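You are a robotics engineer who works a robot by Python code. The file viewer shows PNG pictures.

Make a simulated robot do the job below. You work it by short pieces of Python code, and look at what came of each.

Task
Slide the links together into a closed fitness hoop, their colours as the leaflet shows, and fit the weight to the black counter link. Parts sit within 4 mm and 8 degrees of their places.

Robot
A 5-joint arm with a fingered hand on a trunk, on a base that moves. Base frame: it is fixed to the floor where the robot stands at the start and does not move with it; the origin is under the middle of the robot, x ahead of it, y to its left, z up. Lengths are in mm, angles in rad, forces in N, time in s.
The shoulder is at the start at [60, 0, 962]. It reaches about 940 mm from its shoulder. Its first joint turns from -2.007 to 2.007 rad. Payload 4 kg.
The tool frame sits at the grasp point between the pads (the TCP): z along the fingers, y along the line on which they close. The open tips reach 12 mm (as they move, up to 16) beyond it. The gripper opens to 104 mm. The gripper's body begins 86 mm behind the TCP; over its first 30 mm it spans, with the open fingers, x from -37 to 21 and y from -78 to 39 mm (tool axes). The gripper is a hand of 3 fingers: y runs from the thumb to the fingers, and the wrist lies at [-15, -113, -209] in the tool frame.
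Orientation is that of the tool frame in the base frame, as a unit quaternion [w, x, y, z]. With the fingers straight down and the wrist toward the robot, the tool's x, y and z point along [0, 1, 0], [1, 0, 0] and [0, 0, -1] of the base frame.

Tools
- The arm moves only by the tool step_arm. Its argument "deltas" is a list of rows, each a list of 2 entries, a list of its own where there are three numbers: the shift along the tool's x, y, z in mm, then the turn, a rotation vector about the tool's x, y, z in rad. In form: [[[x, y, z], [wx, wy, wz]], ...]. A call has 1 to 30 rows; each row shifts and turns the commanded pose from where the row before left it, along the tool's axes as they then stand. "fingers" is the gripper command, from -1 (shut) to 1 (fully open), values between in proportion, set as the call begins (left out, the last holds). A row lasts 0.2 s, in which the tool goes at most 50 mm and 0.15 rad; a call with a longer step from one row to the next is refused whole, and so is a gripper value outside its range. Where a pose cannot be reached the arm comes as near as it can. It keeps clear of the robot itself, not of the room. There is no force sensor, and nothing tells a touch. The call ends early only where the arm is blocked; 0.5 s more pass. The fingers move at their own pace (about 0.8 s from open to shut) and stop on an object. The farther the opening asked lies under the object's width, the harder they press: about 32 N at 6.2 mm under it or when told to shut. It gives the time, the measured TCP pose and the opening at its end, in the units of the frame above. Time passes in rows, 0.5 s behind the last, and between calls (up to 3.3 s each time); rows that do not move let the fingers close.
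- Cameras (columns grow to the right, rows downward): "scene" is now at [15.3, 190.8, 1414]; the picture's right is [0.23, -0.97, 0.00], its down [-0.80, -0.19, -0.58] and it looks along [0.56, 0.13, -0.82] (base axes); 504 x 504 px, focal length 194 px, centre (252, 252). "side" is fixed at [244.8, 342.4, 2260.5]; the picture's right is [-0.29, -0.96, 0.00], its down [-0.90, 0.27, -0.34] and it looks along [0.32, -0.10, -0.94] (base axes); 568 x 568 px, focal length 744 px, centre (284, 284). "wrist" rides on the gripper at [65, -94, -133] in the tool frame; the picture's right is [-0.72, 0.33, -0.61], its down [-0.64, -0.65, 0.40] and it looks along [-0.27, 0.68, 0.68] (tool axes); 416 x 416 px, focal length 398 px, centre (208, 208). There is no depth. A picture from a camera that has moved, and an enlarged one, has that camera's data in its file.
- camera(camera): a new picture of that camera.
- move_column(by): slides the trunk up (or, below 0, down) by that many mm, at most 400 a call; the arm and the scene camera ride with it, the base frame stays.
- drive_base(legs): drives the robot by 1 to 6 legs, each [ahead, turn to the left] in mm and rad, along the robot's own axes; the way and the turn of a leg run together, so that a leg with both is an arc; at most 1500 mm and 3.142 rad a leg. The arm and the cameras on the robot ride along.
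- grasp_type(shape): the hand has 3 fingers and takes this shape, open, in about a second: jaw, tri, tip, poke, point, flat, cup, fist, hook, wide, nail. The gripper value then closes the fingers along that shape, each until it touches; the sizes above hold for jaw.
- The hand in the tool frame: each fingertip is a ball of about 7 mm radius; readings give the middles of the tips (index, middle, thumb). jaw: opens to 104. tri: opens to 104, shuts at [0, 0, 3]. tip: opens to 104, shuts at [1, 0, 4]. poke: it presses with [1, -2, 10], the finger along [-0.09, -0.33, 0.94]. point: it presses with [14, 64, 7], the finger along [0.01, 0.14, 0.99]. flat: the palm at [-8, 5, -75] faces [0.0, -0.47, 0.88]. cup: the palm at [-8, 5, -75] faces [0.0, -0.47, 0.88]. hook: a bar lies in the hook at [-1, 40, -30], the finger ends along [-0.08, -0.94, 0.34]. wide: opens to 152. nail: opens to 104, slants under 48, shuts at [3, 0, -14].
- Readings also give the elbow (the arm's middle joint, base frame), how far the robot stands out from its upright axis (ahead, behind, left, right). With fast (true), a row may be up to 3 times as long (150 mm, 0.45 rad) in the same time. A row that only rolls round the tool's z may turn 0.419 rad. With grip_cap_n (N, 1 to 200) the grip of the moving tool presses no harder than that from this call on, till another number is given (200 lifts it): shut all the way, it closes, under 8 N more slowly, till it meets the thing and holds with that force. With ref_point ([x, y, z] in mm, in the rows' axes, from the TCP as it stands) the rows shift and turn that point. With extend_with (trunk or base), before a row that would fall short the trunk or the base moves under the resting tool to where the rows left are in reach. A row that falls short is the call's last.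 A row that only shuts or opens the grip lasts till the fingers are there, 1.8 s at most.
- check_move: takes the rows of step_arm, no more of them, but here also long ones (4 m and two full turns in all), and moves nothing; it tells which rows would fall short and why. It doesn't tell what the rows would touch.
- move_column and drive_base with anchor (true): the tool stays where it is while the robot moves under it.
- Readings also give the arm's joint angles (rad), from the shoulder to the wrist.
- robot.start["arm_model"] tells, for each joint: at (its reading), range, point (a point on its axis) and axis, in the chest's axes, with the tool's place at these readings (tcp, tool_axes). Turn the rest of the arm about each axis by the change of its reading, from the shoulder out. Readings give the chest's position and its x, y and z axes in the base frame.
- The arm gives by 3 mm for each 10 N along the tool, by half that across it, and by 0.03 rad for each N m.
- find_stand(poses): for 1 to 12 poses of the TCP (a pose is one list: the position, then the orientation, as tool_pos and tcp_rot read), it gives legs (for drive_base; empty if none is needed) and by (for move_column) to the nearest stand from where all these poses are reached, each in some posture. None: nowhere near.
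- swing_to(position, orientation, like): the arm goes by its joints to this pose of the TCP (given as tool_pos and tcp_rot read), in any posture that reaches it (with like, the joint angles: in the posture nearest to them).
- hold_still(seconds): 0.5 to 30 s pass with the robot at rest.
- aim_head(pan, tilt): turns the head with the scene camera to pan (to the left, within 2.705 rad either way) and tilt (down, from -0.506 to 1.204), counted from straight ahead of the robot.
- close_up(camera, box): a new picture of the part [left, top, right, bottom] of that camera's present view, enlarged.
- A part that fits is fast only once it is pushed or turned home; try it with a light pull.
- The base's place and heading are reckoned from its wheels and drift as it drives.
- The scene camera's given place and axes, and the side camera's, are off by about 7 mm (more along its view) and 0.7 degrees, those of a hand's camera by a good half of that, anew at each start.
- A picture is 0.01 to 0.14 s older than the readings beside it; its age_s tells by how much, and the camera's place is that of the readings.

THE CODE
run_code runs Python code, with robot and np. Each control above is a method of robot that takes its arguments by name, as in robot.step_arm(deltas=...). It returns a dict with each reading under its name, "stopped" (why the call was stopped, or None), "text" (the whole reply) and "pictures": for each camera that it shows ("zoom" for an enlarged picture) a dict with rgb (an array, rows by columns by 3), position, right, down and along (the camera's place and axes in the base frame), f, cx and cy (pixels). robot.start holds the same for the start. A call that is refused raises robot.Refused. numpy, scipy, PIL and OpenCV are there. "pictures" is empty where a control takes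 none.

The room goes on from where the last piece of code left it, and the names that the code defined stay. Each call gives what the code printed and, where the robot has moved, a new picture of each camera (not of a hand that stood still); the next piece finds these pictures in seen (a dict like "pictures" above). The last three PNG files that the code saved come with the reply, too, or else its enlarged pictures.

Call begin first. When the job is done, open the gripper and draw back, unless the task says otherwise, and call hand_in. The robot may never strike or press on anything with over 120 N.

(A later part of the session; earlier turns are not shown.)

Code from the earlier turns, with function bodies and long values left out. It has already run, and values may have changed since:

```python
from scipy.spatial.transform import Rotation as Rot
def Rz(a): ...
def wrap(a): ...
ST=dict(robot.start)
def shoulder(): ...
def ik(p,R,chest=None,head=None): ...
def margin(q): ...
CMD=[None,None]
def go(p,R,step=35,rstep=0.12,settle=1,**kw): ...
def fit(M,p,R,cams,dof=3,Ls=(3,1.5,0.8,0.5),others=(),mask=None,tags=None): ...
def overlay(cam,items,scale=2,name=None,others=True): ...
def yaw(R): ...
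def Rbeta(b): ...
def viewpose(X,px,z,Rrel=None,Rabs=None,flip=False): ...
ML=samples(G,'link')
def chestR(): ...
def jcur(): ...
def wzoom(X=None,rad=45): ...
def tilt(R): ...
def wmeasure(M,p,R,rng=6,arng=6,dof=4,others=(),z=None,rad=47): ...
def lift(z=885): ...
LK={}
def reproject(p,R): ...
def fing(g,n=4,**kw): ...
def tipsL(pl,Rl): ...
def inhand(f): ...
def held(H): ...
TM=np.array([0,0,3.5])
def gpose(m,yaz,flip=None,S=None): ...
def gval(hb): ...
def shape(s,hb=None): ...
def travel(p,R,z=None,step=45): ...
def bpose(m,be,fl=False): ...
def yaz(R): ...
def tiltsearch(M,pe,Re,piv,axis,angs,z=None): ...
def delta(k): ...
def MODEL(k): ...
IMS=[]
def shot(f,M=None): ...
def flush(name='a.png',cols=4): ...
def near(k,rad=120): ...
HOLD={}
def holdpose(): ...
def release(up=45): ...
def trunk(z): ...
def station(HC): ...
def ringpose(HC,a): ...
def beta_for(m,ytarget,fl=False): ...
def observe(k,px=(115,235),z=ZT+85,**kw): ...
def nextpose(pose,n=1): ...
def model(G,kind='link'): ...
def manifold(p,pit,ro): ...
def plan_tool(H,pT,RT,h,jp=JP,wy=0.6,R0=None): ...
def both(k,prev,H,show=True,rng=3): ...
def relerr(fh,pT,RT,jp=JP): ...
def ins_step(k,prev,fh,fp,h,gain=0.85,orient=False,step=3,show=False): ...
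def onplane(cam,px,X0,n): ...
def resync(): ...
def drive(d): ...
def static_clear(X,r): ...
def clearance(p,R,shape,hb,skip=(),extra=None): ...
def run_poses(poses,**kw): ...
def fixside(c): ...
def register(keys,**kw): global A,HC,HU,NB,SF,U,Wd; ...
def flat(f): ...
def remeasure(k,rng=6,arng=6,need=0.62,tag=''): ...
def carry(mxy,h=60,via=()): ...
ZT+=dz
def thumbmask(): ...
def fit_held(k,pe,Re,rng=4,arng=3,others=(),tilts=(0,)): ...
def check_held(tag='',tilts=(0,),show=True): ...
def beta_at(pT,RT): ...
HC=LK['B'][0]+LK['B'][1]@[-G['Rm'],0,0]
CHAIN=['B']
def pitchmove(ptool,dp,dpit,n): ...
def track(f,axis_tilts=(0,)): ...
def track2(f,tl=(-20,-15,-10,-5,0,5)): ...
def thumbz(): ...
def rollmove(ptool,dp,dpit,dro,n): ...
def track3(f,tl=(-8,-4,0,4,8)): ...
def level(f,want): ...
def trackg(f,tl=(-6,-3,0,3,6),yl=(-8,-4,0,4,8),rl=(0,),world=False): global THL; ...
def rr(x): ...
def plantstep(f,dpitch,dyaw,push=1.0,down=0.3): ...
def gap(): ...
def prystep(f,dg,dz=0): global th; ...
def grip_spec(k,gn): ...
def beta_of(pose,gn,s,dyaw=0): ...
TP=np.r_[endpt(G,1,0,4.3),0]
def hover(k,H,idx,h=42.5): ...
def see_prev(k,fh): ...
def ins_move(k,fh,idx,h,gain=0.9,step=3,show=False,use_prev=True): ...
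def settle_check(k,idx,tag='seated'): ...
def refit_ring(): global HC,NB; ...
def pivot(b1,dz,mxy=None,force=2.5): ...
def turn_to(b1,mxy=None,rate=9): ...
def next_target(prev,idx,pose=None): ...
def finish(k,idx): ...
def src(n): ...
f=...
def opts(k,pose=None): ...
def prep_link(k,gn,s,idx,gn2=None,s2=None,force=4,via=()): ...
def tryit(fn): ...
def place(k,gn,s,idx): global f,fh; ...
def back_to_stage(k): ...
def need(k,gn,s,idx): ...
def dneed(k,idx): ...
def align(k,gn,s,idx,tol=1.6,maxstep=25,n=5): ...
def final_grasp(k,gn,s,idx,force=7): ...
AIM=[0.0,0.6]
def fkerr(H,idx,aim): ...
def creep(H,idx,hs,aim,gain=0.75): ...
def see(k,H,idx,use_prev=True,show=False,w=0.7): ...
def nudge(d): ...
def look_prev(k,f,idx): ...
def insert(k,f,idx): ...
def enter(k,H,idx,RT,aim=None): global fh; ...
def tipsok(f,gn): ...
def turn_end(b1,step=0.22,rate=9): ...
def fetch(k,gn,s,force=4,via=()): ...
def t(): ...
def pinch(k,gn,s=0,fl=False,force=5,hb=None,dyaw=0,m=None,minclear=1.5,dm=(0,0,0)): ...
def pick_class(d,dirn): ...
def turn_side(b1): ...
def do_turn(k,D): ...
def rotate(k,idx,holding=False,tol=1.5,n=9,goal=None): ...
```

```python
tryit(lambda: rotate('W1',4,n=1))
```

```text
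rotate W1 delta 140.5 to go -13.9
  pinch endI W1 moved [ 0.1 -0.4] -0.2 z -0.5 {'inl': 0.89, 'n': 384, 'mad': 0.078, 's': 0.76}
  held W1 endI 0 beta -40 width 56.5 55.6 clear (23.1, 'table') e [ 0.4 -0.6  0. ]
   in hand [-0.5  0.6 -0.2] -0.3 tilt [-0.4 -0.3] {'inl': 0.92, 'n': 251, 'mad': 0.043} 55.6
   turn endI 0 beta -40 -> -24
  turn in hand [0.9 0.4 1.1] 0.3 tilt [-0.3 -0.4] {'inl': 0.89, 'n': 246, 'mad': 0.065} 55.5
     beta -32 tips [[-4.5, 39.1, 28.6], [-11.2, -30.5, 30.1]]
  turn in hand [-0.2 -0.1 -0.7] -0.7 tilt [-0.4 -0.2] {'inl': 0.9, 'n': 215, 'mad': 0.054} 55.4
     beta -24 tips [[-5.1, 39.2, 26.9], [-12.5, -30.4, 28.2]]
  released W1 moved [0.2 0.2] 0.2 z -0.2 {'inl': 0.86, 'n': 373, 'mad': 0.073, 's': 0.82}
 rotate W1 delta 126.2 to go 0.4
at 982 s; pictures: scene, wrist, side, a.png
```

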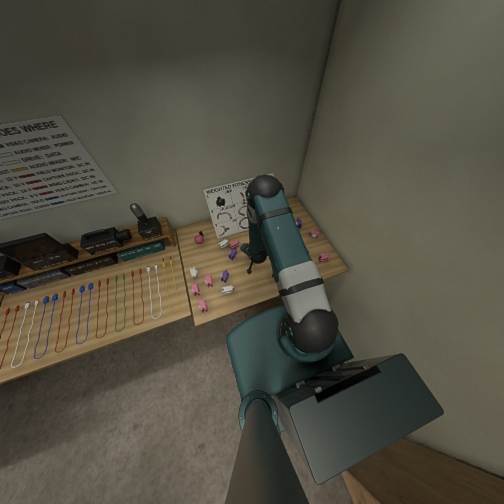

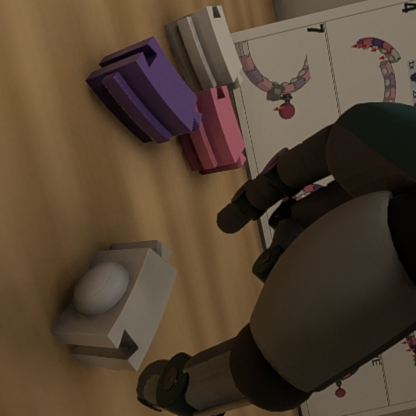

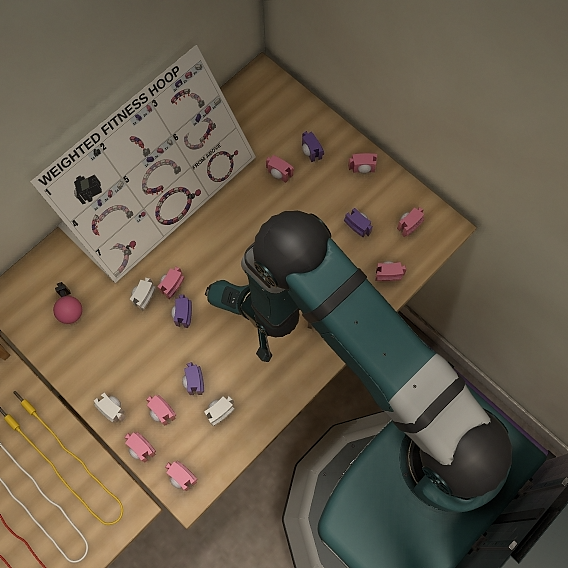

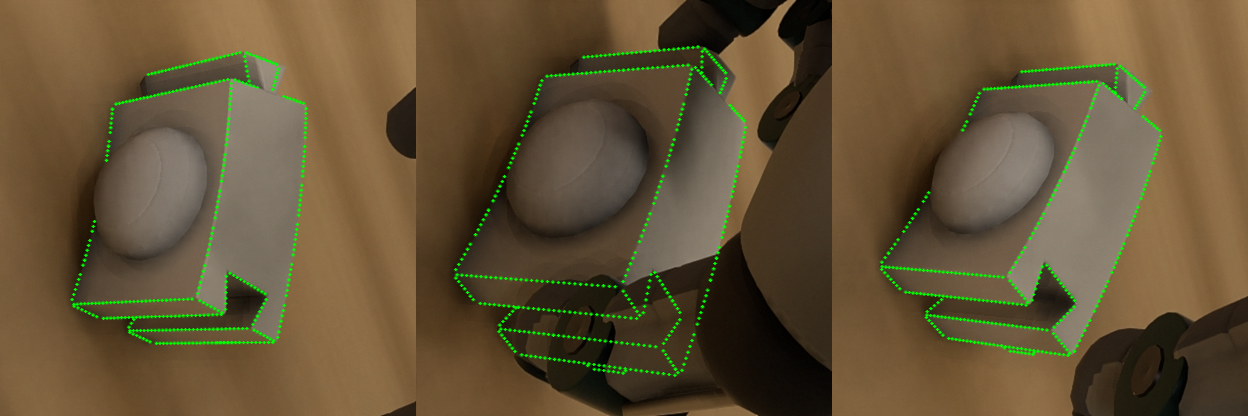

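```python
k='W1';tryit(lambda: place('W1','endI',0,4))
```

```text
pinch endI W1 moved [0.6 0.1] -0.1 z 0.0 {'inl': 0.86, 'n': 389, 'mad': 0.069, 's': 0.8}
  held W1 endI 0 beta -23 width 53.0 53.1 clear (23.3, 'table') e [-0.4 -0.   0.1]
  final in hand [-0.4  0.8 -0.3] -1.0 tilt [-0.2  0.1] {'inl': 0.91, 'n': 229, 'mad': 0.059} 53.1
   tips [[-4.0, 37.5, 30.3], [-11.6, -29.6, 30.8]]
  prev [-0.6  0.6 -1.8] -0.1 sd [0.1 0.3 0.1] {'inl': 0.93, 'n': 176, 'mad': 0.064, 's': 0.9} held [-0.4  1.2] 0.91
  planned [-0.1 -0.1 -0.9]
  err [-3.1  0.7 44.4] [-0.4  0.2 -0.7] slip [ 0.3 -0.2  0.3] 0.92 prev seen [1.1 0.1] n127
  err [ 0.5  0.8 44.2] [-0.4 -0.  -0.9] slip [ 0.  0. -0.] 0.95 prev seen [2.1 0.4] n131
  err [-1.5  0.1 42.6] [ 0.4  0.3 -1.8] slip [-1.   0.2 -0.8] 0.92 prev seen [3.1 1.8] n127
  err [ 0.2  0.7 41. ] [ 0.2  0.1 -1.3] slip [0.6 0.1 0.1] 0.92 prev seen [ 1.5 -0.2] n126
  err [-0.   0.6 39.9] [-1.1  1.7 -0.6] slip [ 0.1 -0.4  1.6] 0.93 prev seen [2.4 1. ] n123
  caught, up again
  err [-0.   0.7 43.9] [-0.2  0.2 -1. ] slip [ 0.4  0.5 -1.2] 0.95 prev seen [ 2.3 -0.2] n130
  err [-0.   0.7 43.9] [-0.2  0.2 -1. ] slip [-0. -0.  0.] 0.94 prev seen [ 2.3 -0.2] n130
  err [-0.1  0.7 43.9] [-0.2  0.3 -1. ] slip [-0.  0. -0.] 0.94 prev seen [ 2.4 -0. ] n130
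  err [ 0.4  1.7 44.1] [-0.1  0.3 -1. ] slip [ 0.  0. -0.] 0.93 prev seen [2.9 0.8] n131
  err [-2.   0.1 41.6] [ 0.3  0.9 -2.4] slip [-1.7  0.1 -0.5] 0.92 prev seen [2.2 0.8] n127
  err [ 0.2  1.1 39.3] [-1.5  1.7 -0.8] slip [ 1.2 -0.6  2.1] 0.92 prev seen [ 1.8 -0.3] n123
  caught, up again
  err [-0.   1.3 45. ] [-0.4  0.7 -1.3] slip [ 0.1  0.3 -1.3] 0.93 prev seen [2.8 1.4] n131
  err [ 0.   1.4 45. ] [-0.3  0.6 -1.3] slip [ 0.  0. -0.] 0.93 prev seen [2.9 1.4] n131
  err [ 1.   0.8 42.6] [-0.5  0.8 -1.4] slip [-0.1 -0.   0. ] 0.93 prev seen [ 1.6 -0.3] n130
  err [ 0.1  1.7 43.1] [-0.4  0.7 -1.3] slip [ 0.  0. -0.] 0.93 prev seen [2.6 0.9] n130
  err [-0.4  1.8 42.4] [-0.4  0.8 -1.3] slip [-0.1 -0.1  0.1] 0.93 prev seen [3.7 1.9] n128
  err [ 1.2 -1.2 40.8] [-4.2 -2.5 -1.6] slip [ 2.  -3.   4.5] 0.89 prev seen [2.7 1. ] n119
  caught, up again
  err [-1.7 -0.2 46.5] [-2.4  0.6 -2.1] slip [-2.5  0.8 -2.1] 0.93 prev seen [2.3 0.9] n129
FAILED RuntimeError('caught')
  File "code86", line 20, in insert
    return enter(k,H,idx,RT)
  File "code86", line 34, in enter
    else: raise RuntimeError('caught')
          ^^^^^^^^^^^^^^^^^^^^^^^^^^^^
at 1007 s; pictures: scene, wrist, side, a.png
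```

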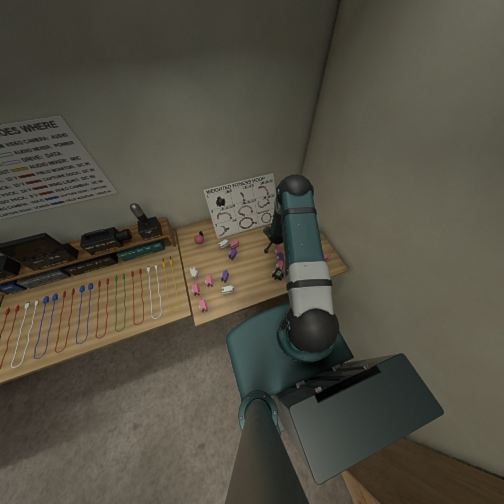

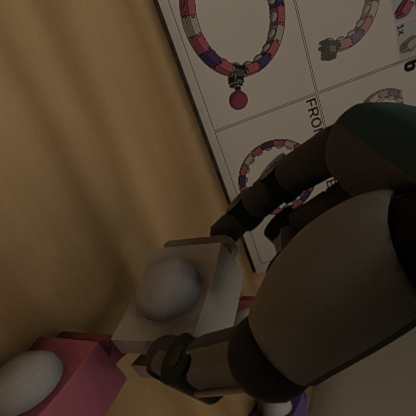

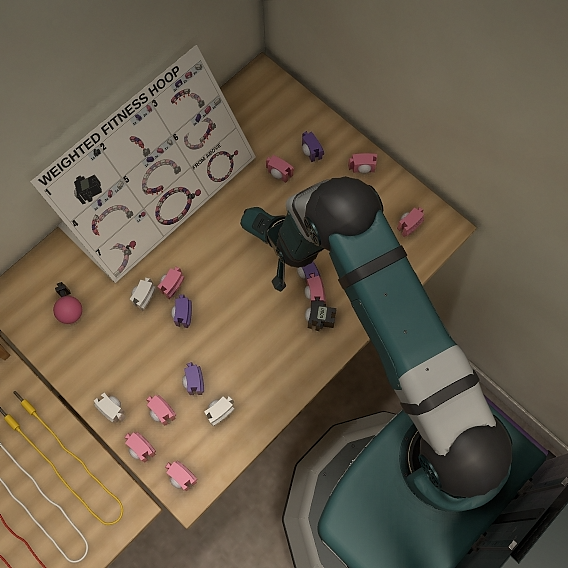

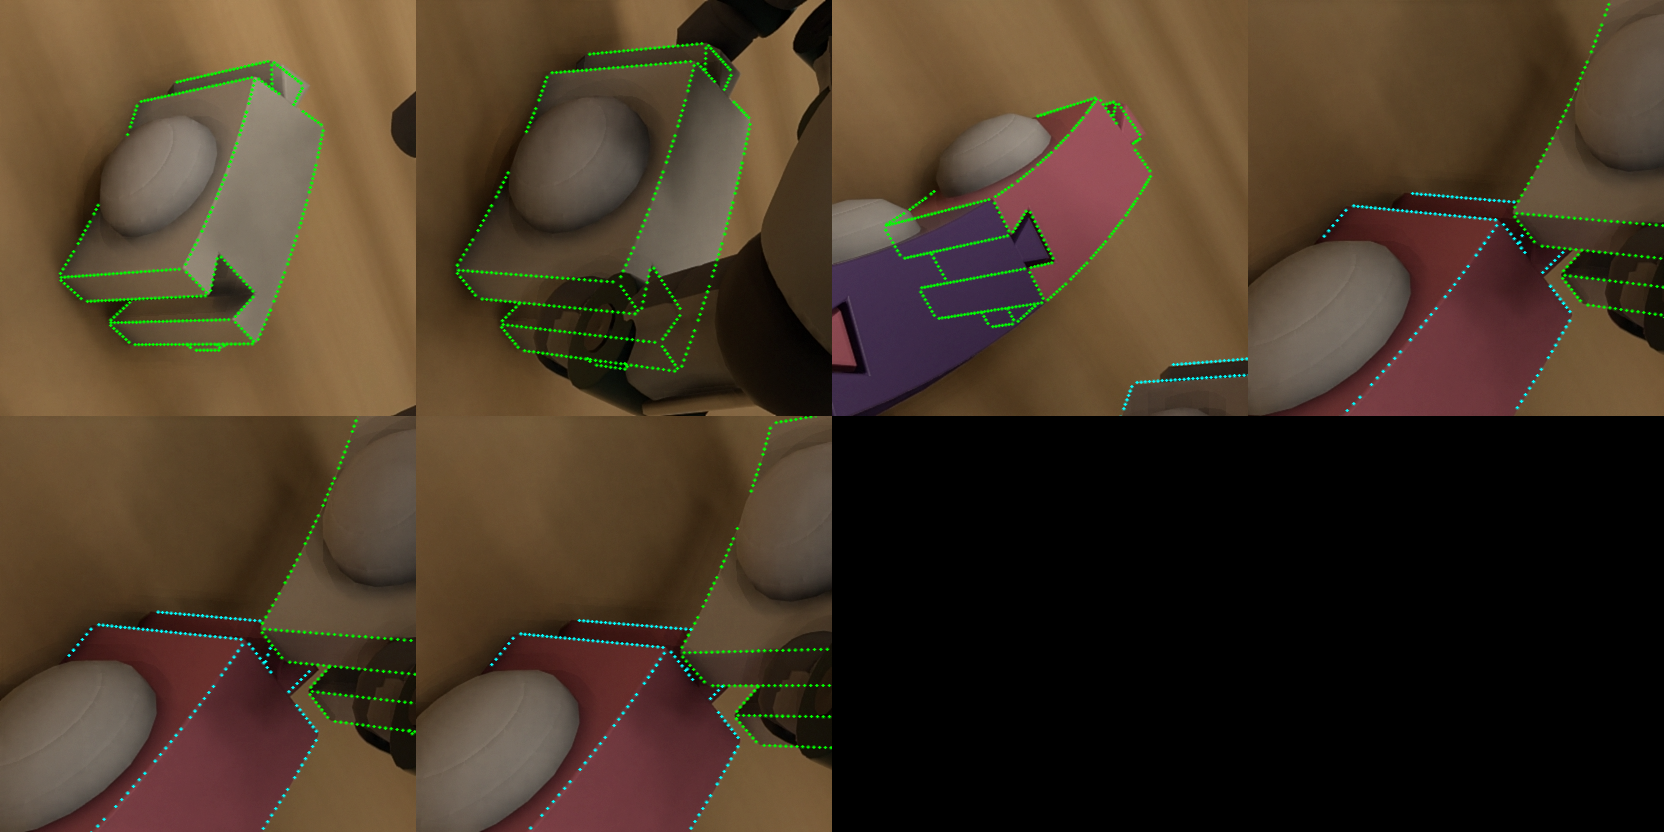

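```python
def t():
    back_to_stage('W1');remeasure('W1');print(dneed('W1',4))
    observe('P4');observe('V2');refit_ring()
k='W1';tryit(t)
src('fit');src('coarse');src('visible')
```

```text
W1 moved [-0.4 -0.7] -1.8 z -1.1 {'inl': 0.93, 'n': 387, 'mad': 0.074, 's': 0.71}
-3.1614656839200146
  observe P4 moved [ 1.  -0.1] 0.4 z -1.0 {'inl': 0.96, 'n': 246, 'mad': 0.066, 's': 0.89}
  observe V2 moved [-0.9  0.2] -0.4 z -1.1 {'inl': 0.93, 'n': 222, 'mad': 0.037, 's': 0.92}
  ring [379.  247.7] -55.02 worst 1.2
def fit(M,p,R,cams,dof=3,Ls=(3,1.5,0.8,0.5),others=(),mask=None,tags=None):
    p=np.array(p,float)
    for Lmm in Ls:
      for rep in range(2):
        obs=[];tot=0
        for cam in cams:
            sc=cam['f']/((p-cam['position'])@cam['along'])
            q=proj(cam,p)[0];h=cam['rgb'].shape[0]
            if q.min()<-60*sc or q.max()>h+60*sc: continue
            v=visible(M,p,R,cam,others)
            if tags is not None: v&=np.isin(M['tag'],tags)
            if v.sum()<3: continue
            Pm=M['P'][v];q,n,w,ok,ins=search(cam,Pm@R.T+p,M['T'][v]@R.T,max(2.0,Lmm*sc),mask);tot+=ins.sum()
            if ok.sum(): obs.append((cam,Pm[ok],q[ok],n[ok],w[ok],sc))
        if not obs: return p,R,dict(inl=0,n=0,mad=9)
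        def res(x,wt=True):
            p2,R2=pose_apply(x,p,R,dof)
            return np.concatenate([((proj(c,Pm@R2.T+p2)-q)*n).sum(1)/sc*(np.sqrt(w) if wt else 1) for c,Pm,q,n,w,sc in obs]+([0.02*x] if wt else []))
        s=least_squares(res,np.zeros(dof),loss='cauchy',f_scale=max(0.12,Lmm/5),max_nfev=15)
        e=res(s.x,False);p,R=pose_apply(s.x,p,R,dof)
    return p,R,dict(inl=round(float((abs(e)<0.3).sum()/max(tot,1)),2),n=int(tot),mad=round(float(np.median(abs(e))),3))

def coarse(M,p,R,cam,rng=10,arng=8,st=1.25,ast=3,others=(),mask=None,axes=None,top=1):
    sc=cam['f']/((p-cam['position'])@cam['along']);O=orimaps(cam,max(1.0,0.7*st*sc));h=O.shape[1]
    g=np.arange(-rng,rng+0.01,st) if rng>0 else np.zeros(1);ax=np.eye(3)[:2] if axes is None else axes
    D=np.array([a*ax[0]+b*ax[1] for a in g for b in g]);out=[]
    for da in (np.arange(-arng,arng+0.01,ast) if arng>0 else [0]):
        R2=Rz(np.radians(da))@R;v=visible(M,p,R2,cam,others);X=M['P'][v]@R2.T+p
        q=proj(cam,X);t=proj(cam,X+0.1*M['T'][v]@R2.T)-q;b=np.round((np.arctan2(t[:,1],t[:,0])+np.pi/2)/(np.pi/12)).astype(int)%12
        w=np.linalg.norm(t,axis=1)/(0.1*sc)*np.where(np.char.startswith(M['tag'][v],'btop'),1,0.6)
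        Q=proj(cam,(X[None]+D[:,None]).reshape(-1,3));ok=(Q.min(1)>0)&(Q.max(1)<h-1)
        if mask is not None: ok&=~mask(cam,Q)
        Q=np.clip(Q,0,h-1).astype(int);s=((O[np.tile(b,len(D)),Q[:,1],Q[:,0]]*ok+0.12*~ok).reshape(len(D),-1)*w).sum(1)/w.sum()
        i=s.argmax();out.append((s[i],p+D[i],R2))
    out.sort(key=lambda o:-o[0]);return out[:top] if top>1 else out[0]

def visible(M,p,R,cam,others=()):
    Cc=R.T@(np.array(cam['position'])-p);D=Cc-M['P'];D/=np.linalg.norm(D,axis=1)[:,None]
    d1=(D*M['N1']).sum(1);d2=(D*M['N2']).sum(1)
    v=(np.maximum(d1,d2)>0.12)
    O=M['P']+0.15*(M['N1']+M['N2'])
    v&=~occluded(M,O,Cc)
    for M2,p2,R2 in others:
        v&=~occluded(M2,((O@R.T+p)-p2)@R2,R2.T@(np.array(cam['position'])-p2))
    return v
at 1021 s; pictures: scene, wrist, side, a.png
```

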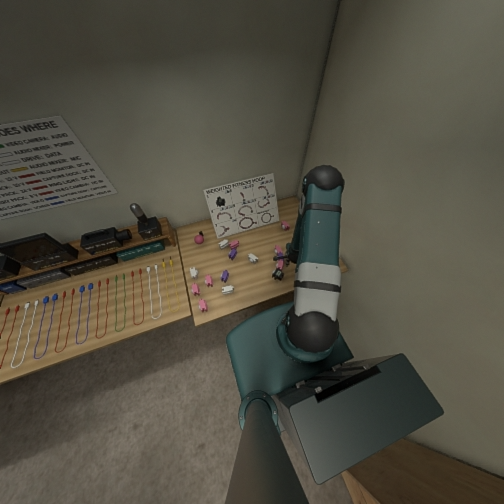

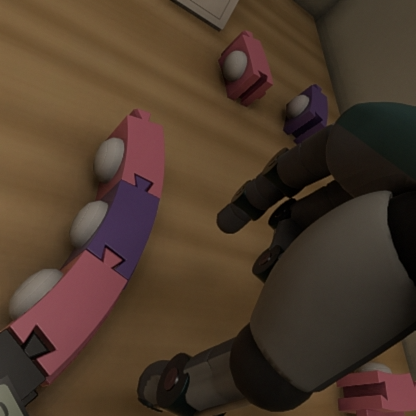

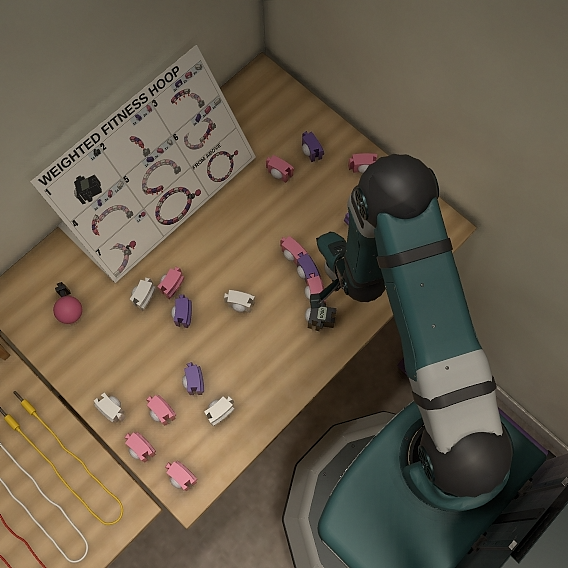

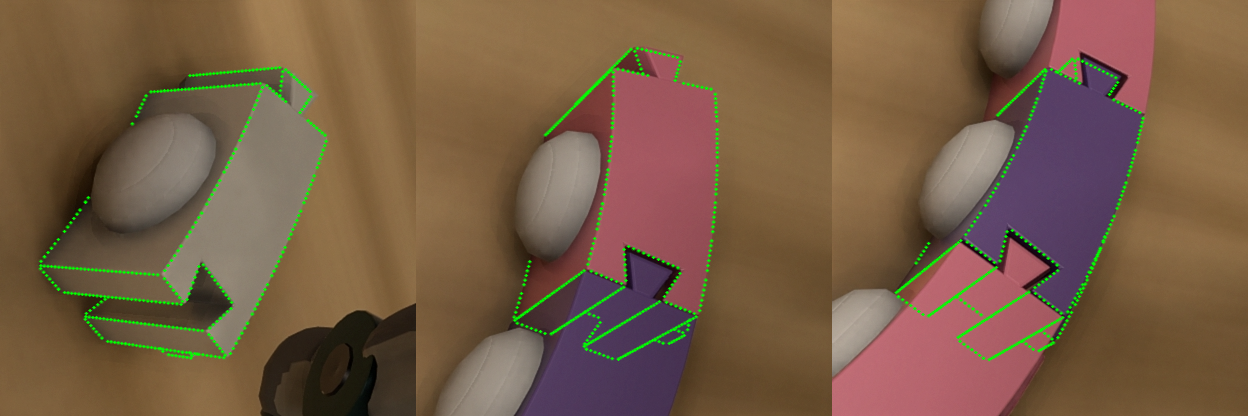

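```python
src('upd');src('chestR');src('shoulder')
rows=[]
for i in range(8):
    nudge([0,0,1 if i%2 else -1]);z=wzoom(LK['V2'][0]+[0,0,19],47);f_=fit(ML,*LK['V2'],[z],dof=4,Ls=(1.5,0.8,0.5),mask=z['mask'],others=near('V2'))
    rows.append(np.r_[ST['chest position'],np.degrees(Rot.from_matrix(chestR()).as_rotvec()),f_[0]-LK['V2'][0],np.array(ST['joint angles'])*1000])
rows=np.array(rows);np.set_printoptions(linewidth=200,suppress=True);print(rows.round(2));print(rows.std(0).round(2))
```

```text
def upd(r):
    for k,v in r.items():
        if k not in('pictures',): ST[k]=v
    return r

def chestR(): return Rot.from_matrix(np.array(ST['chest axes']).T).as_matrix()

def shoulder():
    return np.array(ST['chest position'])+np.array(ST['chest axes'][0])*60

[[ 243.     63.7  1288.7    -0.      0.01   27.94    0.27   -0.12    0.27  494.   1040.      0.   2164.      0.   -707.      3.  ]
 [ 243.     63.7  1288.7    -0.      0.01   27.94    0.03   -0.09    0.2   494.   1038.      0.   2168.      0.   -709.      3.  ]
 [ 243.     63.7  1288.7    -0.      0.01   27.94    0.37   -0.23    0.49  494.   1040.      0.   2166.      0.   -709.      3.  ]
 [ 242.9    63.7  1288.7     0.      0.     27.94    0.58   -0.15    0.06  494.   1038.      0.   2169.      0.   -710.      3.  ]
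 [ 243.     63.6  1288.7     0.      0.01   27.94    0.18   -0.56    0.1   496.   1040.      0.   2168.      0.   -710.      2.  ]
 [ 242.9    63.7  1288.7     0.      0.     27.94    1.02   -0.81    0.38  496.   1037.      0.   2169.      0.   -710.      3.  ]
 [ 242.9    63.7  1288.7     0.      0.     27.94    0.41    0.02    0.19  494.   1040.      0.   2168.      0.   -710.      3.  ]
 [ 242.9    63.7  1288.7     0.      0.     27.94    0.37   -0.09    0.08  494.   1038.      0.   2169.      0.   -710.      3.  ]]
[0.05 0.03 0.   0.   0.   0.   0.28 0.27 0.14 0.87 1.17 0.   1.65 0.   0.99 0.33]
at 1025 s; pictures: scene, wrist, side, 1371_zoom.png, 1373_zoom.png, 1375_zoom.png
```

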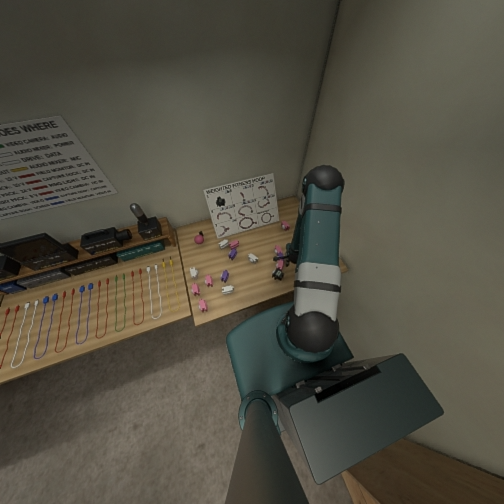

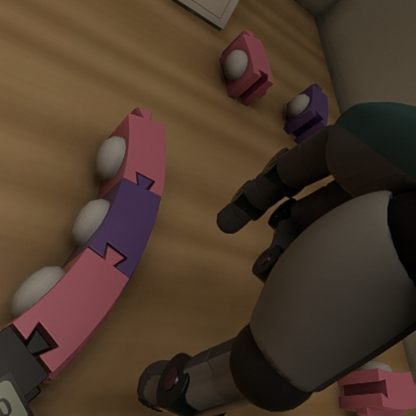

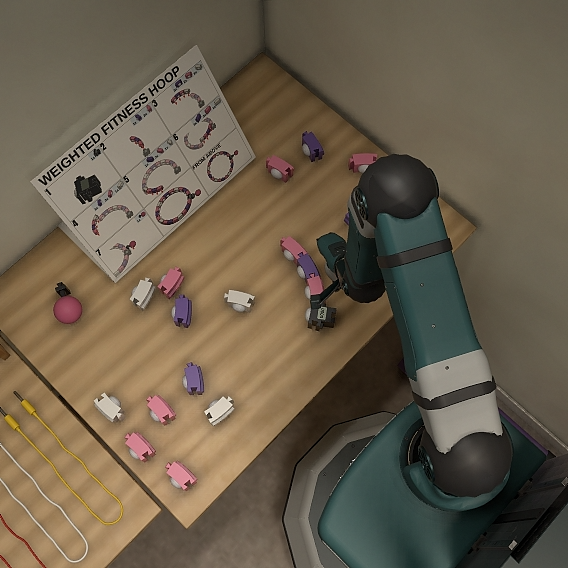

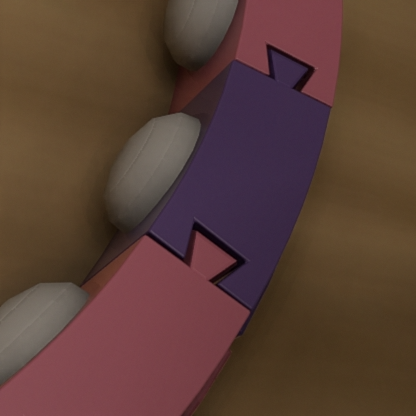

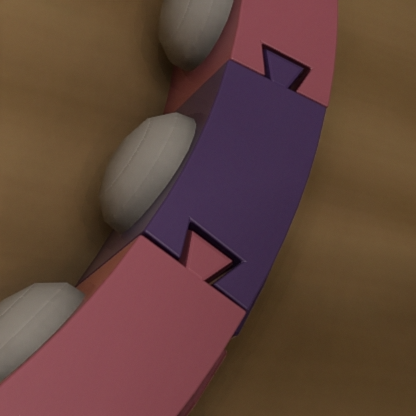

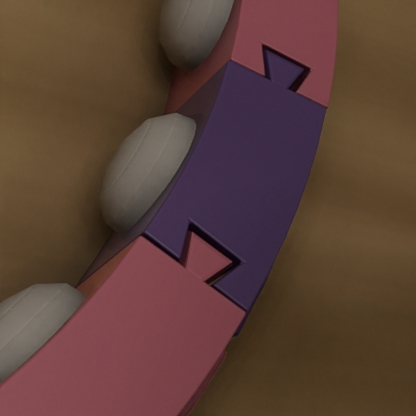

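```python
INS={}
def slope(z,X):
    d=X-z['position'];return d[:2]/d[2]      # how the fitted xy moves per mm of assumed height
def fit_lock(k,H,others=()):
    """fit of the held part, its depth along the line of sight averaged over all looks so far"""
    fh=fit_held(k,*held(H),rng=3,others=others)
    if fh[2]['inl']<0.65: shot(fh,MODEL(k));raise RuntimeError('poor fit')
    c=fh[3]['position'];X=fh[0]+fh[1]@HOLD['m'];d=np.linalg.norm(X-c)
    if INS.get('free',True): INS['D'].append(d)
    return (fh[0]+(X-c)/d*(np.median(INS['D'])-d),)+fh[1:]
def look_prev(k,f,idx):
    prev=CHAIN[-1];H=inhand(f);h=HOLD['z']+52;INS.clear();INS.update(D=[np.linalg.norm(f[0]+f[1]@HOLD['m']-f[3]['position'])],look=[],close=[],touch=[])
    go(CMD[0]+[0,0,10],CMD[1],step=5,settle=0);go(CMD[0]+[0,0,44],CMD[1],step=15,settle=0);LK.pop(k)
    pv,Rv=viewpose(LK[prev][0]+[0,0,19],INS.get('px',LOOKPX[0]),ZT+h+5.5,Rbeta(HOLD['be']));assert clearance(pv,Rv,'tip',35)[0]>5,clearance(pv,Rv,'tip',35)
    go(pv+[0,0,3],Rv,step=30,settle=0);pp,Rp=LK[prev];pp=np.r_[pp[:2],ZT];Ps=[];Ys=[];Z4=[]
    for i in range(3):
        nudge([0,0,-3 if i==0 else -1]);fh=fit_lock(k,H);H=inhand(fh)
        oth=[(MODEL(j),*LK[j]) for j in CHAIN[-2:-1]]+[(MODEL(k),*held(H))]
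        fp=wmeasure(MODEL(prev),pp,Rp,dof=4,others=oth,rad=52);X=fp[0]+fp[1]@(TP+[0,0,38]);s=slope(fp[3],X);dz=fp[0][2]-ZT
        Ps.append(X[:2]-s*dz);Ys.append(wrap(yaw(fp[1])-yaw(Rp)));Z4.append(dz)
        assert fp[2]['inl']>0.7,(fp[2],fh[2])
    IMS.append(overlay(fp[3],[(MODEL(prev),*fp[:2]),(MODEL(k),*held(H))],1));Rn=Rz(yaw(Rp)+np.mean(Ys));INS.update(T=np.mean(Ps,0),s=s,z4=np.mean(Z4),R=Rn)
    LK[prev]=prev_at(INS['T'],0);print('  prev',(Rp.T@(LK[prev][0]-pp)).round(1),round(np.degrees(np.mean(Ys)),1),'z4',np.round(Z4,1),'slope',(Rn.T@np.r_[s,0])[:2].round(2),fp[2],'held',tilt(fh[1]).round(1),fh[2]['inl'],np.round(INS['D'],1))
    return H
LOOKPX=[(100,165)]
def prev_at(T,dz):
    R=INS['R'];return np.r_[T-(R@TP)[:2],ZT+dz],R
def sample(k,H,idx,show=False,use_prev=True):
    prev=CHAIN[-1];fh=fit_lock(k,H,[(MODEL(prev),*LK[prev])]);fp=see_prev(k,fh) if use_prev else None;S=dict(cmd=CMD[0].copy(),fh=fh[:2],H=inhand(fh),T=None,tool=fh[3]['tool'])
    if fp is not None:
        X=fp[0]+fp[1]@(TP+[0,0,38]);S['s']=slope(fp[3],X);S['T']=X[:2]-S['s']*(fp[0][2]-ZT)
        f4=fit(MODEL(prev),fp[0],fp[1],[fp[3]],dof=4,Ls=(0.6,0.45),mask=fp[3]['mask'],others=[(MODEL(k),*fh[:2])]+[(MODEL(j),*LK[j]) for j in CHAIN[-2:-1]]);S['z4']=f4[0][2]-ZT
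    if show: IMS.append(overlay((fh if fp is None else fp)[3],[(MODEL(k),*fh[:2]),(MODEL(prev),*(LK[prev] if fp is None else fp[:2]))],1))
    return S
def height():
    C=[S for S in INS['close'] if S['T'] is not None];est=[(0,0.9),(INS['z4'],1.3)];txt='look %.1f'%INS['z4']
    if C:
        ds=C[-1]['s']-INS['s'];dT=INS['T']-np.mean([S['T'] for S in C],0);zt=(dT@ds)/(ds@ds);z4=np.median([S['z4'] for S in C])
        est+=[(zt,0.7/np.linalg.norm(ds)),(z4,1.3)];txt+=' tri %.1f close %.1f'%(zt,z4)
    est+=[(z,0.5) for z in INS['touch']];w=np.array([1/e[1]**2 for e in est]);return float(np.array([e[0] for e in est])@w/w.sum()),txt
def serr(S,idx,dz,w=0.6):
    T=INS['T']+INS['s']*dz
    if S['T'] is not None: T=T*(1-w)+w*(S['T']+S['s']*dz)
    pT,RT=next_target(CHAIN[-1],idx,prev_at(T,dz));return relerr(S['fh'],pT,RT)+(RT,)
def insert(k,f,idx):
    H=look_prev(k,f,idx);pT,RT=next_target(CHAIN[-1],idx);p,R,oe=plan_tool(H,pT,RT,54,wy=0.35);go(p,R,step=25,settle=0)
    b=jcur()[0]-CMD[0];p,R,oe=plan_tool(H,pT,RT,46,wy=0.35);go(p-b,reproject(p-b,R),step=6,settle=0);print('  planned',oe.round(1))
    INS['H']=H;enter(k,idx);descend(k,idx)
def enter(k,idx,offs=(0,0,-1.5,1.5)):
    H=INS['H']
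    for attempt,ox in enumerate(offs):
        INS['free']=True;SS=[]
        for h in (44,43,42,41.3):
            S=sample(k,H,idx);H=S['H'];SS.append(S);INS['close'].append(S);dz,txt=height();EE=[serr(S_,idx,dz) for S_ in SS[-3:]];e,er,RT=EE[-1]
            aim=np.array([AIM[0]+ox,AIM[1]+0.1*abs(er[2])]);C=np.mean([S_['cmd']-RT@E[0] for S_,E in zip(SS[-3:],EE)],0);nudge(C+RT@[aim[0],aim[1],h]-CMD[0])
        print('  hover',[E[0].round(1).tolist() for E in EE],er.round(1),'dz %.1f'%dz,txt,'seen' if S['T'] is not None else 'hidden')
        er0=np.mean([E[1] for E in EE],0);INS.update(free=False,H=H,er0=er0,dz=dz);hc=41.3;ok=True
        for h in (36.5,34.3):
            nudge([0,0,h-hc]);hc=h;S=sample(k,H,idx,show=h<35);e,er,RT=serr(S,idx,dz);d=er-er0;print('   at',h,'err',e.round(1),'turned',d.round(1))
            if e[2]>h+1.7 and (abs(d[0])>0.9 or e[2]>h+2.6) or abs(d[0])>2.5: ok=False;break
            if abs(d[1])>1: nudge(RT@[-np.clip(np.radians(d[1])*HOLD['z'],-1.5,1.5),0,0])
        if ok: INS.update(hc=hc,RT=RT);return
        if h>35: sample(k,H,idx,show=True)
        if e[2]>36.8: INS['touch'].append(dz+e[2]-38.1)
        print('  touched; up again');nudge([0,0,45.5-hc]);INS['free']=True;S=sample(k,S['H'],idx);H=S['H'];INS['H']=H;er=serr(S,idx,dz)[1]
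        if abs(er[:2]).max()>3: raise RuntimeError('caught and leaning %s'%er.round(1))
    raise RuntimeError('caught')
def descend(k,idx,hend=None):
    hend=hend or (0.5 if HOLD['gn']=='side' else 38-(HOLD['z']-7.5)+1.5);hc=INS['hc'];H=INS['H'];RT=INS['RT']
    for h in [x for x in (30,24,16,8) if x>hend+3]+[hend]:
        nudge(np.r_[(RT@[0,-0.4,0])[:2]*(h==30),h-hc]);hc=h;INS['hc']=hc;S=sample(k,H,idx,use_prev=h>25,show=h==hend);H=S['H'];INS['H']=H;e,er,_=serr(S,idx,INS['dz']);print('   at',round(h,1),'err',e.round(1),er.round(1))
        if e[2]>h+3 or abs(er[:2]).max()>4.5: raise RuntimeError('stuck on the way')
tryit(lambda: rotate('W1',4,n=2))
```

```text
rotate W1 delta 123.2 to go 3.6
  pinch endI W1 moved [0.8 1.2] 0.0 z 0.1 {'inl': 0.86, 'n': 387, 'mad': 0.076, 's': 0.8}
  held W1 endI 0 beta -20 width 55.8 56.0 clear (22.5, 'table') e [0.5 0.2 0. ]
   in hand [ 0.2  1.1 -0.4] -0.2 tilt [-0.2 -0.4] {'inl': 0.91, 'n': 227, 'mad': 0.063} 56.0
   turn endI 0 beta -20 -> -24
  turn in hand [-0.  -0.3  0.2] -1.8 tilt [-0.2 -0.3] {'inl': 0.9, 'n': 236, 'mad': 0.059} 55.3
     beta -24 tips [[-4.1, 38.2, 31.8], [-11.2, -31.2, 31.9]]
  released W1 moved [0.2 0.2] 0.2 z -0.6 {'inl': 0.89, 'n': 387, 'mad': 0.072, 's': 0.83}
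 rotate W1 delta 125.3 to go 1.6
  pinch endI W1 moved [-0.1 -0.1] -0.0 z -0.8 {'inl': 0.9, 'n': 387, 'mad': 0.076, 's': 0.82}
  held W1 endI 0 beta -22 width 56.2 56.7 clear (23.0, 'table') e [0.6 0.3 0.9]
   in hand [-0.4  0.5  0.3] -0.4 tilt [-0.3 -0.2] {'inl': 0.93, 'n': 228, 'mad': 0.056} 56.7
   turn endI 0 beta -22 -> -24
  turn in hand [0.4 0.  0.2] -0.3 tilt [-0.4 -0.4] {'inl': 0.9, 'n': 230, 'mad': 0.057} 56.5
     beta -24 tips [[-5.2, 39.4, 29.7], [-12.3, -31.0, 30.2]]
  released W1 moved [-0.5 -0.4] 0.2 z -1.2 {'inl': 0.87, 'n': 379, 'mad': 0.077, 's': 0.78}
 rotate W1 delta 127.0 to go -0.1
at 1047 s; pictures: scene, wrist, side, a.png
```

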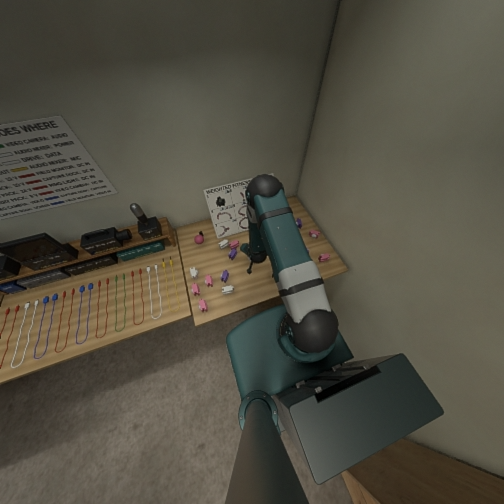

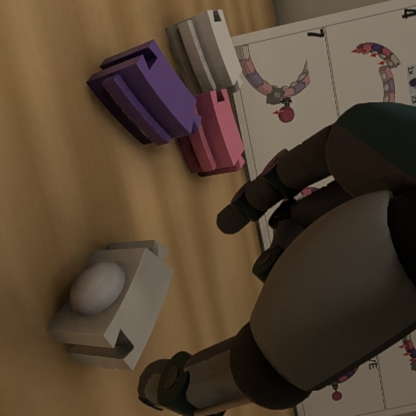

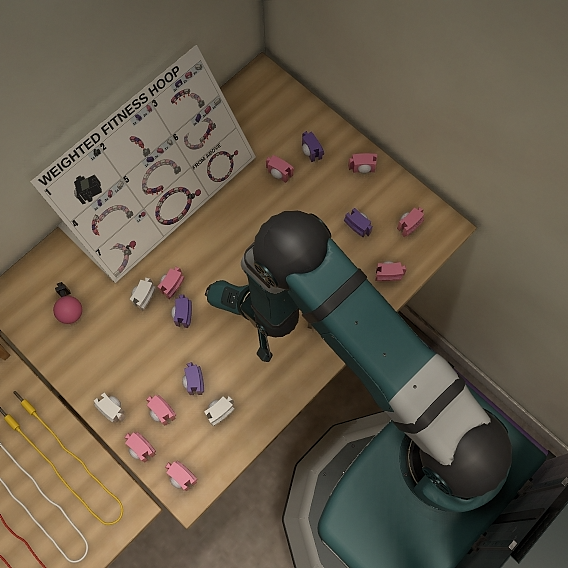

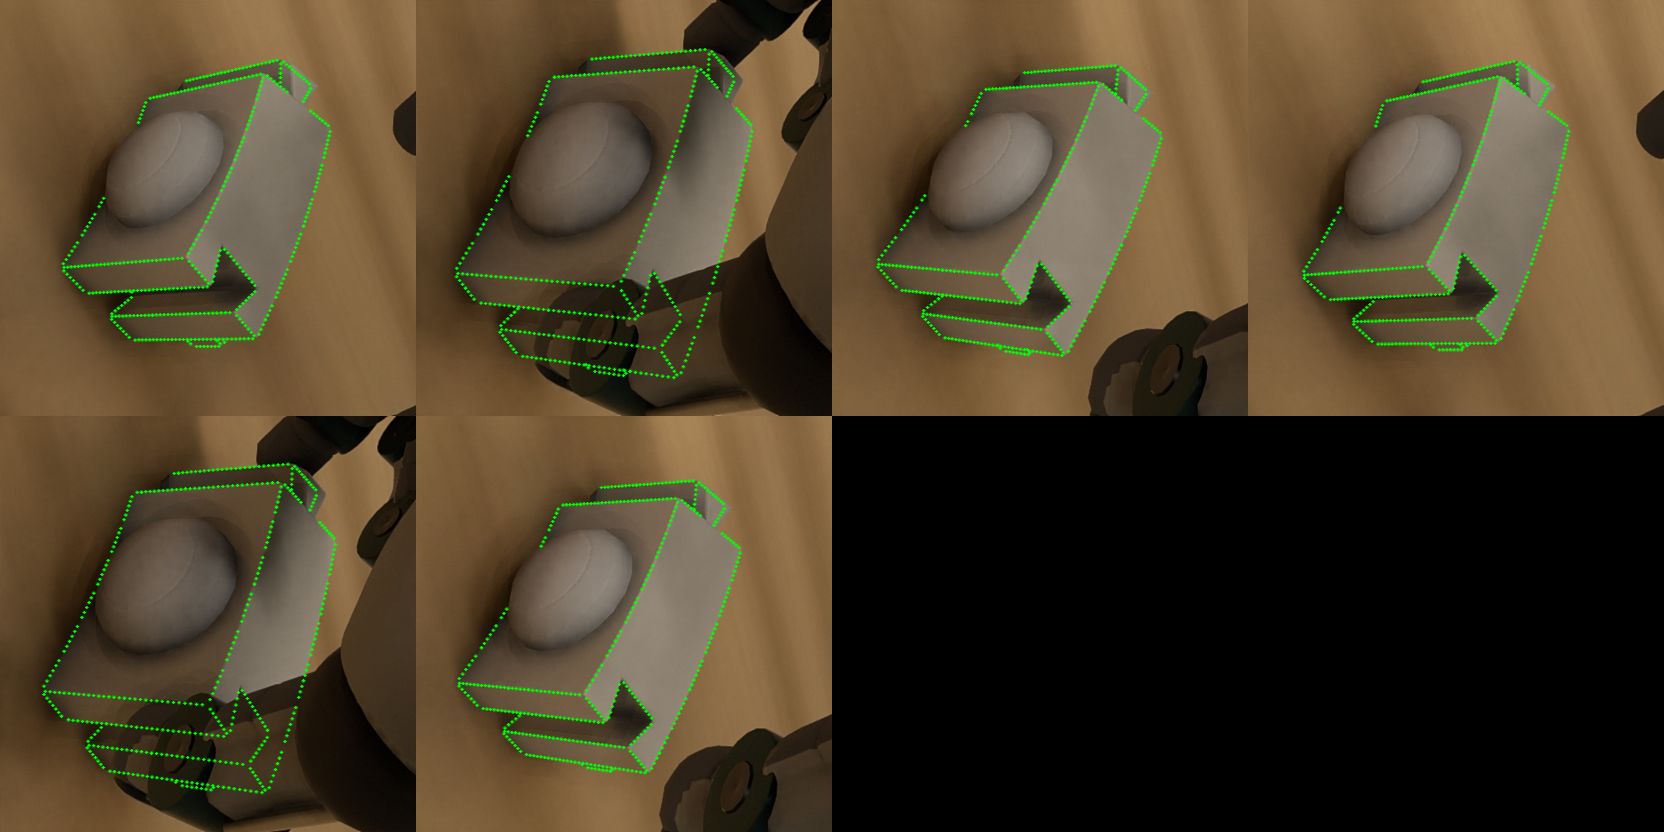

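```python
def place(k,gn,s,idx):
    global f
    assert abs(dneed(k,idx))<2.2
    HOLD['F']=None;f=final_grasp(k,gn,s,idx);insert(k,f,idx);finish(k,idx)
k='W1';tryit(lambda: place('W1','endI',0,4))
```

```text
pinch endI W1 moved [0.7 0.8] -0.1 z -0.3 {'inl': 0.86, 'n': 389, 'mad': 0.068, 's': 0.83}
  held W1 endI 0 beta -24 width 55.2 52.9 clear (22.4, 'table') e [ 0.8  0.5 -0.1]
  final in hand [-1.2  1.4  0.6] -1.0 tilt [0.1 0.5] {'inl': 0.95, 'n': 240, 'mad': 0.059} 52.9
   tips [[-3.6, 38.2, 29.7], [-10.5, -31.2, 31.1]]
  prev [-1.3 -1.   0. ] -0.2 z4 [-1.5 -1.6 -0.7] slope [-0.45 -1.25] {'inl': 0.87, 'n': 191, 'mad': 0.075, 's': 0.82} held [-0.1  1.1] 0.92 [174.2 174.7 174.6 174.7]
  planned [0.1 0.1 0.6]
  hover [[-0.4, 0.7, 45.0], [-0.2, 0.7, 41.4], [-0.2, 0.8, 41.3]] [0.2 0.4 0.1] dz -0.1 look -1.2 tri 0.9 close -0.4 seen
   at 36.5 err [ 0.2  0.8 36. ] turned [ 0.1 -0.9 -0.2]
   at 34.3 err [ 0.2  0.6 33.8] turned [-0.1 -0.1  0.1]
   at 30 err [-0.4 -0.  28.8] [ 0.1  0.6 -0.1]
   at 24 err [ 0.9 -0.2 23.9] [ 0.1  0.8 -0.1]
   at 16.0 err [ 0.2 -1.1 15.8] [ 0.   0.6 -0.2]
  seated W1 joint [-0.2 -0.6  0.3] [-0.2 -0.2  0.3] ring [ 0.1 -1.6 -0.4] 0.2 {'inl': 0.91, 'n': 213, 'mad': 0.045} 0.92
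  ring [379.1 247.4] -55.11 worst 1.5
at 1074 s; pictures: scene, wrist, side, a.png
```

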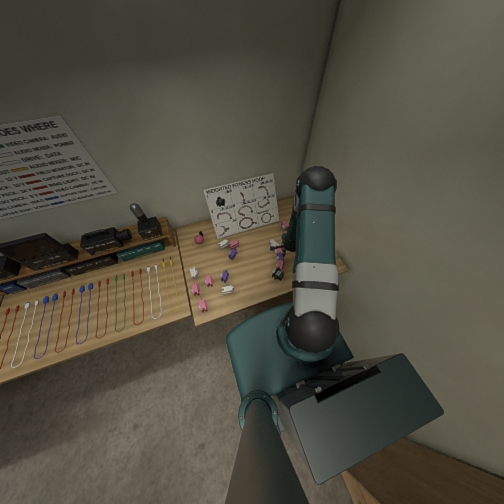

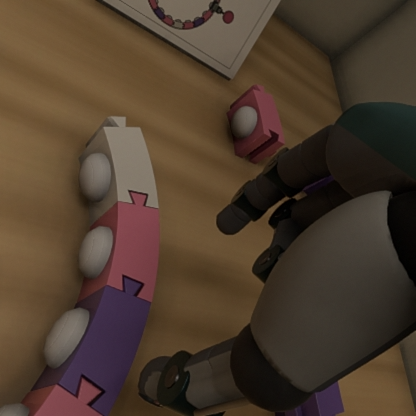

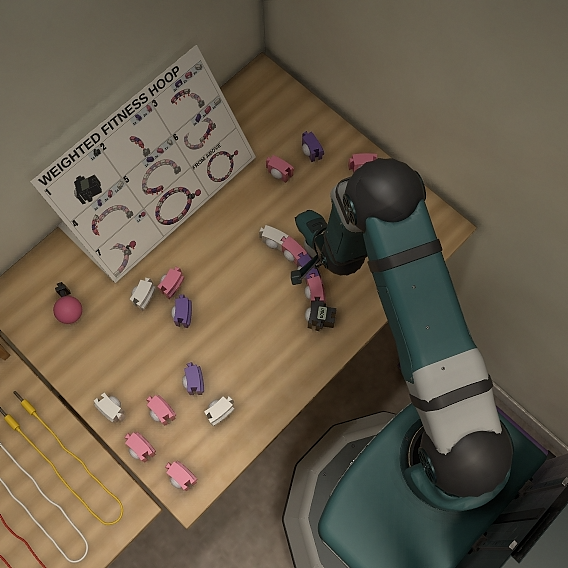

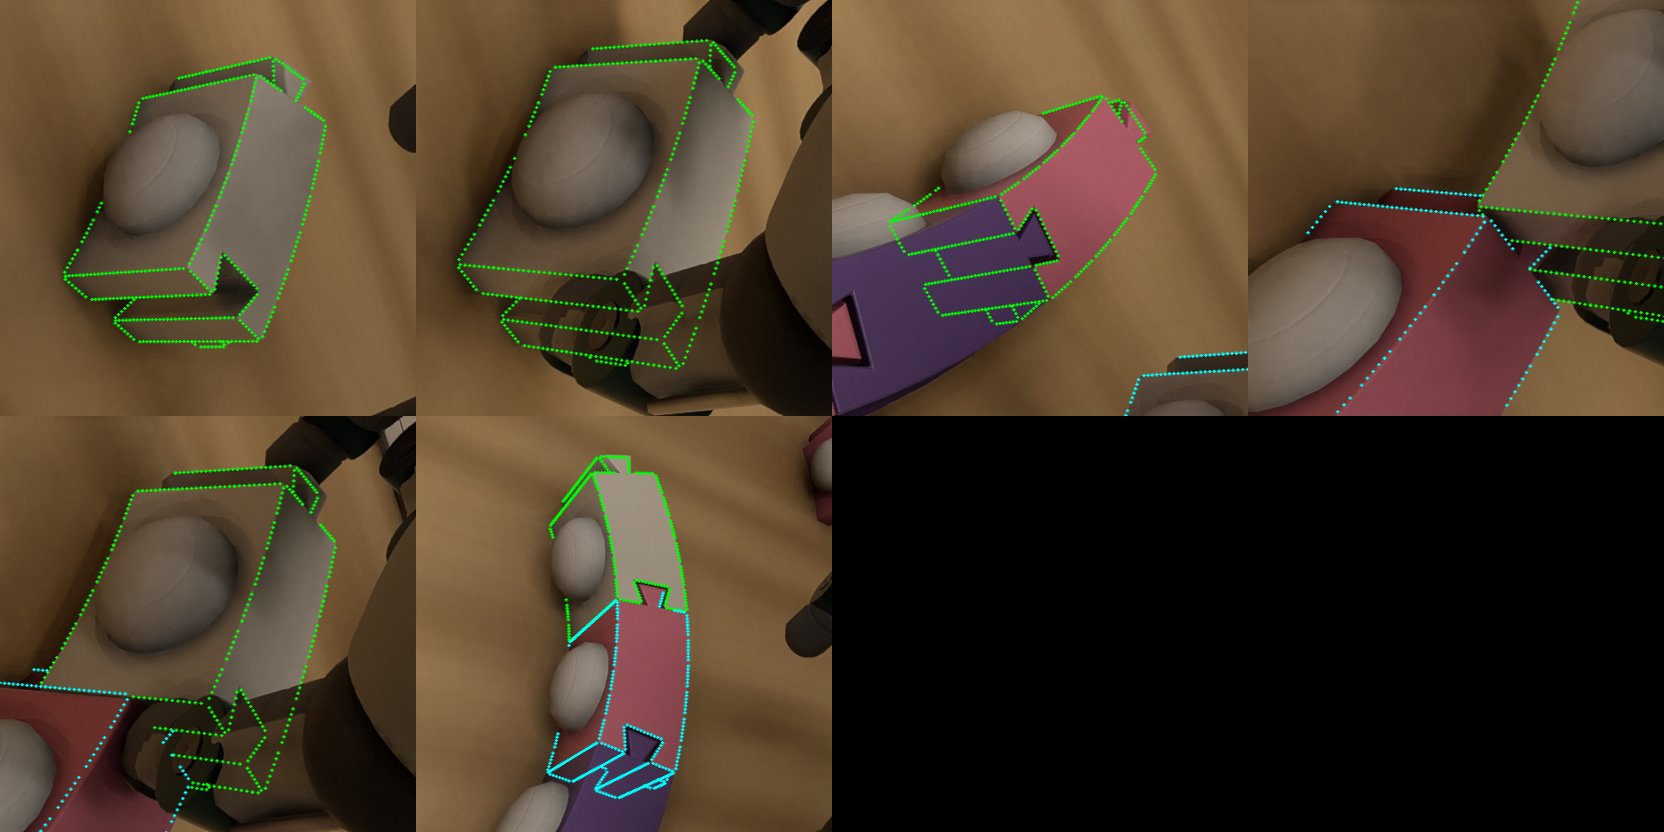

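```python
def bring(k,idx,gn,s,via=()):
    fetch(k,gn,s,via=via);rotate(k,idx,holding=True)
k='P3';print(opts(k));tryit(lambda: bring('P3',5,'endI',0))
```

```text
[('endO', 0, -42, 1.09, (23.6, 'table')), ('endI', 0, -23, 0.97, (23.5, 'table'))]
  pinch endI P3 moved [1.9 0.7] 0.5 z -0.8 {'inl': 0.94, 'n': 389, 'mad': 0.091, 's': 0.82}
  held P3 endI 0 beta -24 width 55.3 54.4 clear (23.5, 'table') e [ 0.3 -0.8  0.7]
  picked in hand [-0.3  0.7  0.2] -0.7 tilt [-0.9  0.4] {'inl': 0.88, 'n': 228, 'mad': 0.061} 54.4
     tips [[-4.3, 38.4, 30.8], [-12.1, -31.0, 29.8]]
  carried in hand [0.7 0.2 0.7] 0.0 tilt [-0.6 -0.3] {'inl': 0.87, 'n': 233, 'mad': 0.077} 54.4
 rotate P3 delta 126.0 to go 14.3
   turn endI 0 beta -24 -> -41
  turn in hand [ 0.4 -0.3 -0.4] -2.9 tilt [-0.4 -0.4] {'inl': 0.92, 'n': 231, 'mad': 0.062} 54.9
     beta -32 tips [[-6.3, 38.5, 27.2], [-11.7, -31.9, 27.6]]
  turn in hand [ 0.2  0.1 -0.1] -0.8 tilt [-0.5 -0.3] {'inl': 0.97, 'n': 234, 'mad': 0.044} 54.8
     beta -41 tips [[-7.1, 38.4, 25.9], [-11.6, -32.1, 25.8]]
  released P3 moved [0.3 1.4] 0.5 z -0.3 {'inl': 0.9, 'n': 396, 'mad': 0.09, 's': 0.8}
 rotate P3 delta 137.0 to go 3.4
  pinch endI P3 moved [-0.4 -1. ] -0.1 z -0.7 {'inl': 0.93, 'n': 385, 'mad': 0.084, 's': 0.86}
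  held P3 endI 0 beta -35 width 55.2 57.2 clear (23.3, 'table') e [-0.3 -0.7  0.5]
   in hand [0.9 0.2 0.5] -1.0 tilt [-0.4 -0.3] {'inl': 0.91, 'n': 245, 'mad': 0.066} 57.2
   turn endI 0 beta -35 -> -41
  turn in hand [ 0.1  0.  -0.4] -0.2 tilt [-0.4 -0.4] {'inl': 0.93, 'n': 248, 'mad': 0.047} 57.0
     beta -41 tips [[-4.8, 38.9, 29.4], [-11.8, -30.5, 30.0]]
  released P3 moved [0.3 0.1] -0.3 z -1.0 {'inl': 0.9, 'n': 395, 'mad': 0.097, 's': 0.82}
 rotate P3 delta 139.9 to go 0.5
at 1107 s; pictures: scene, wrist, side, a.png
```

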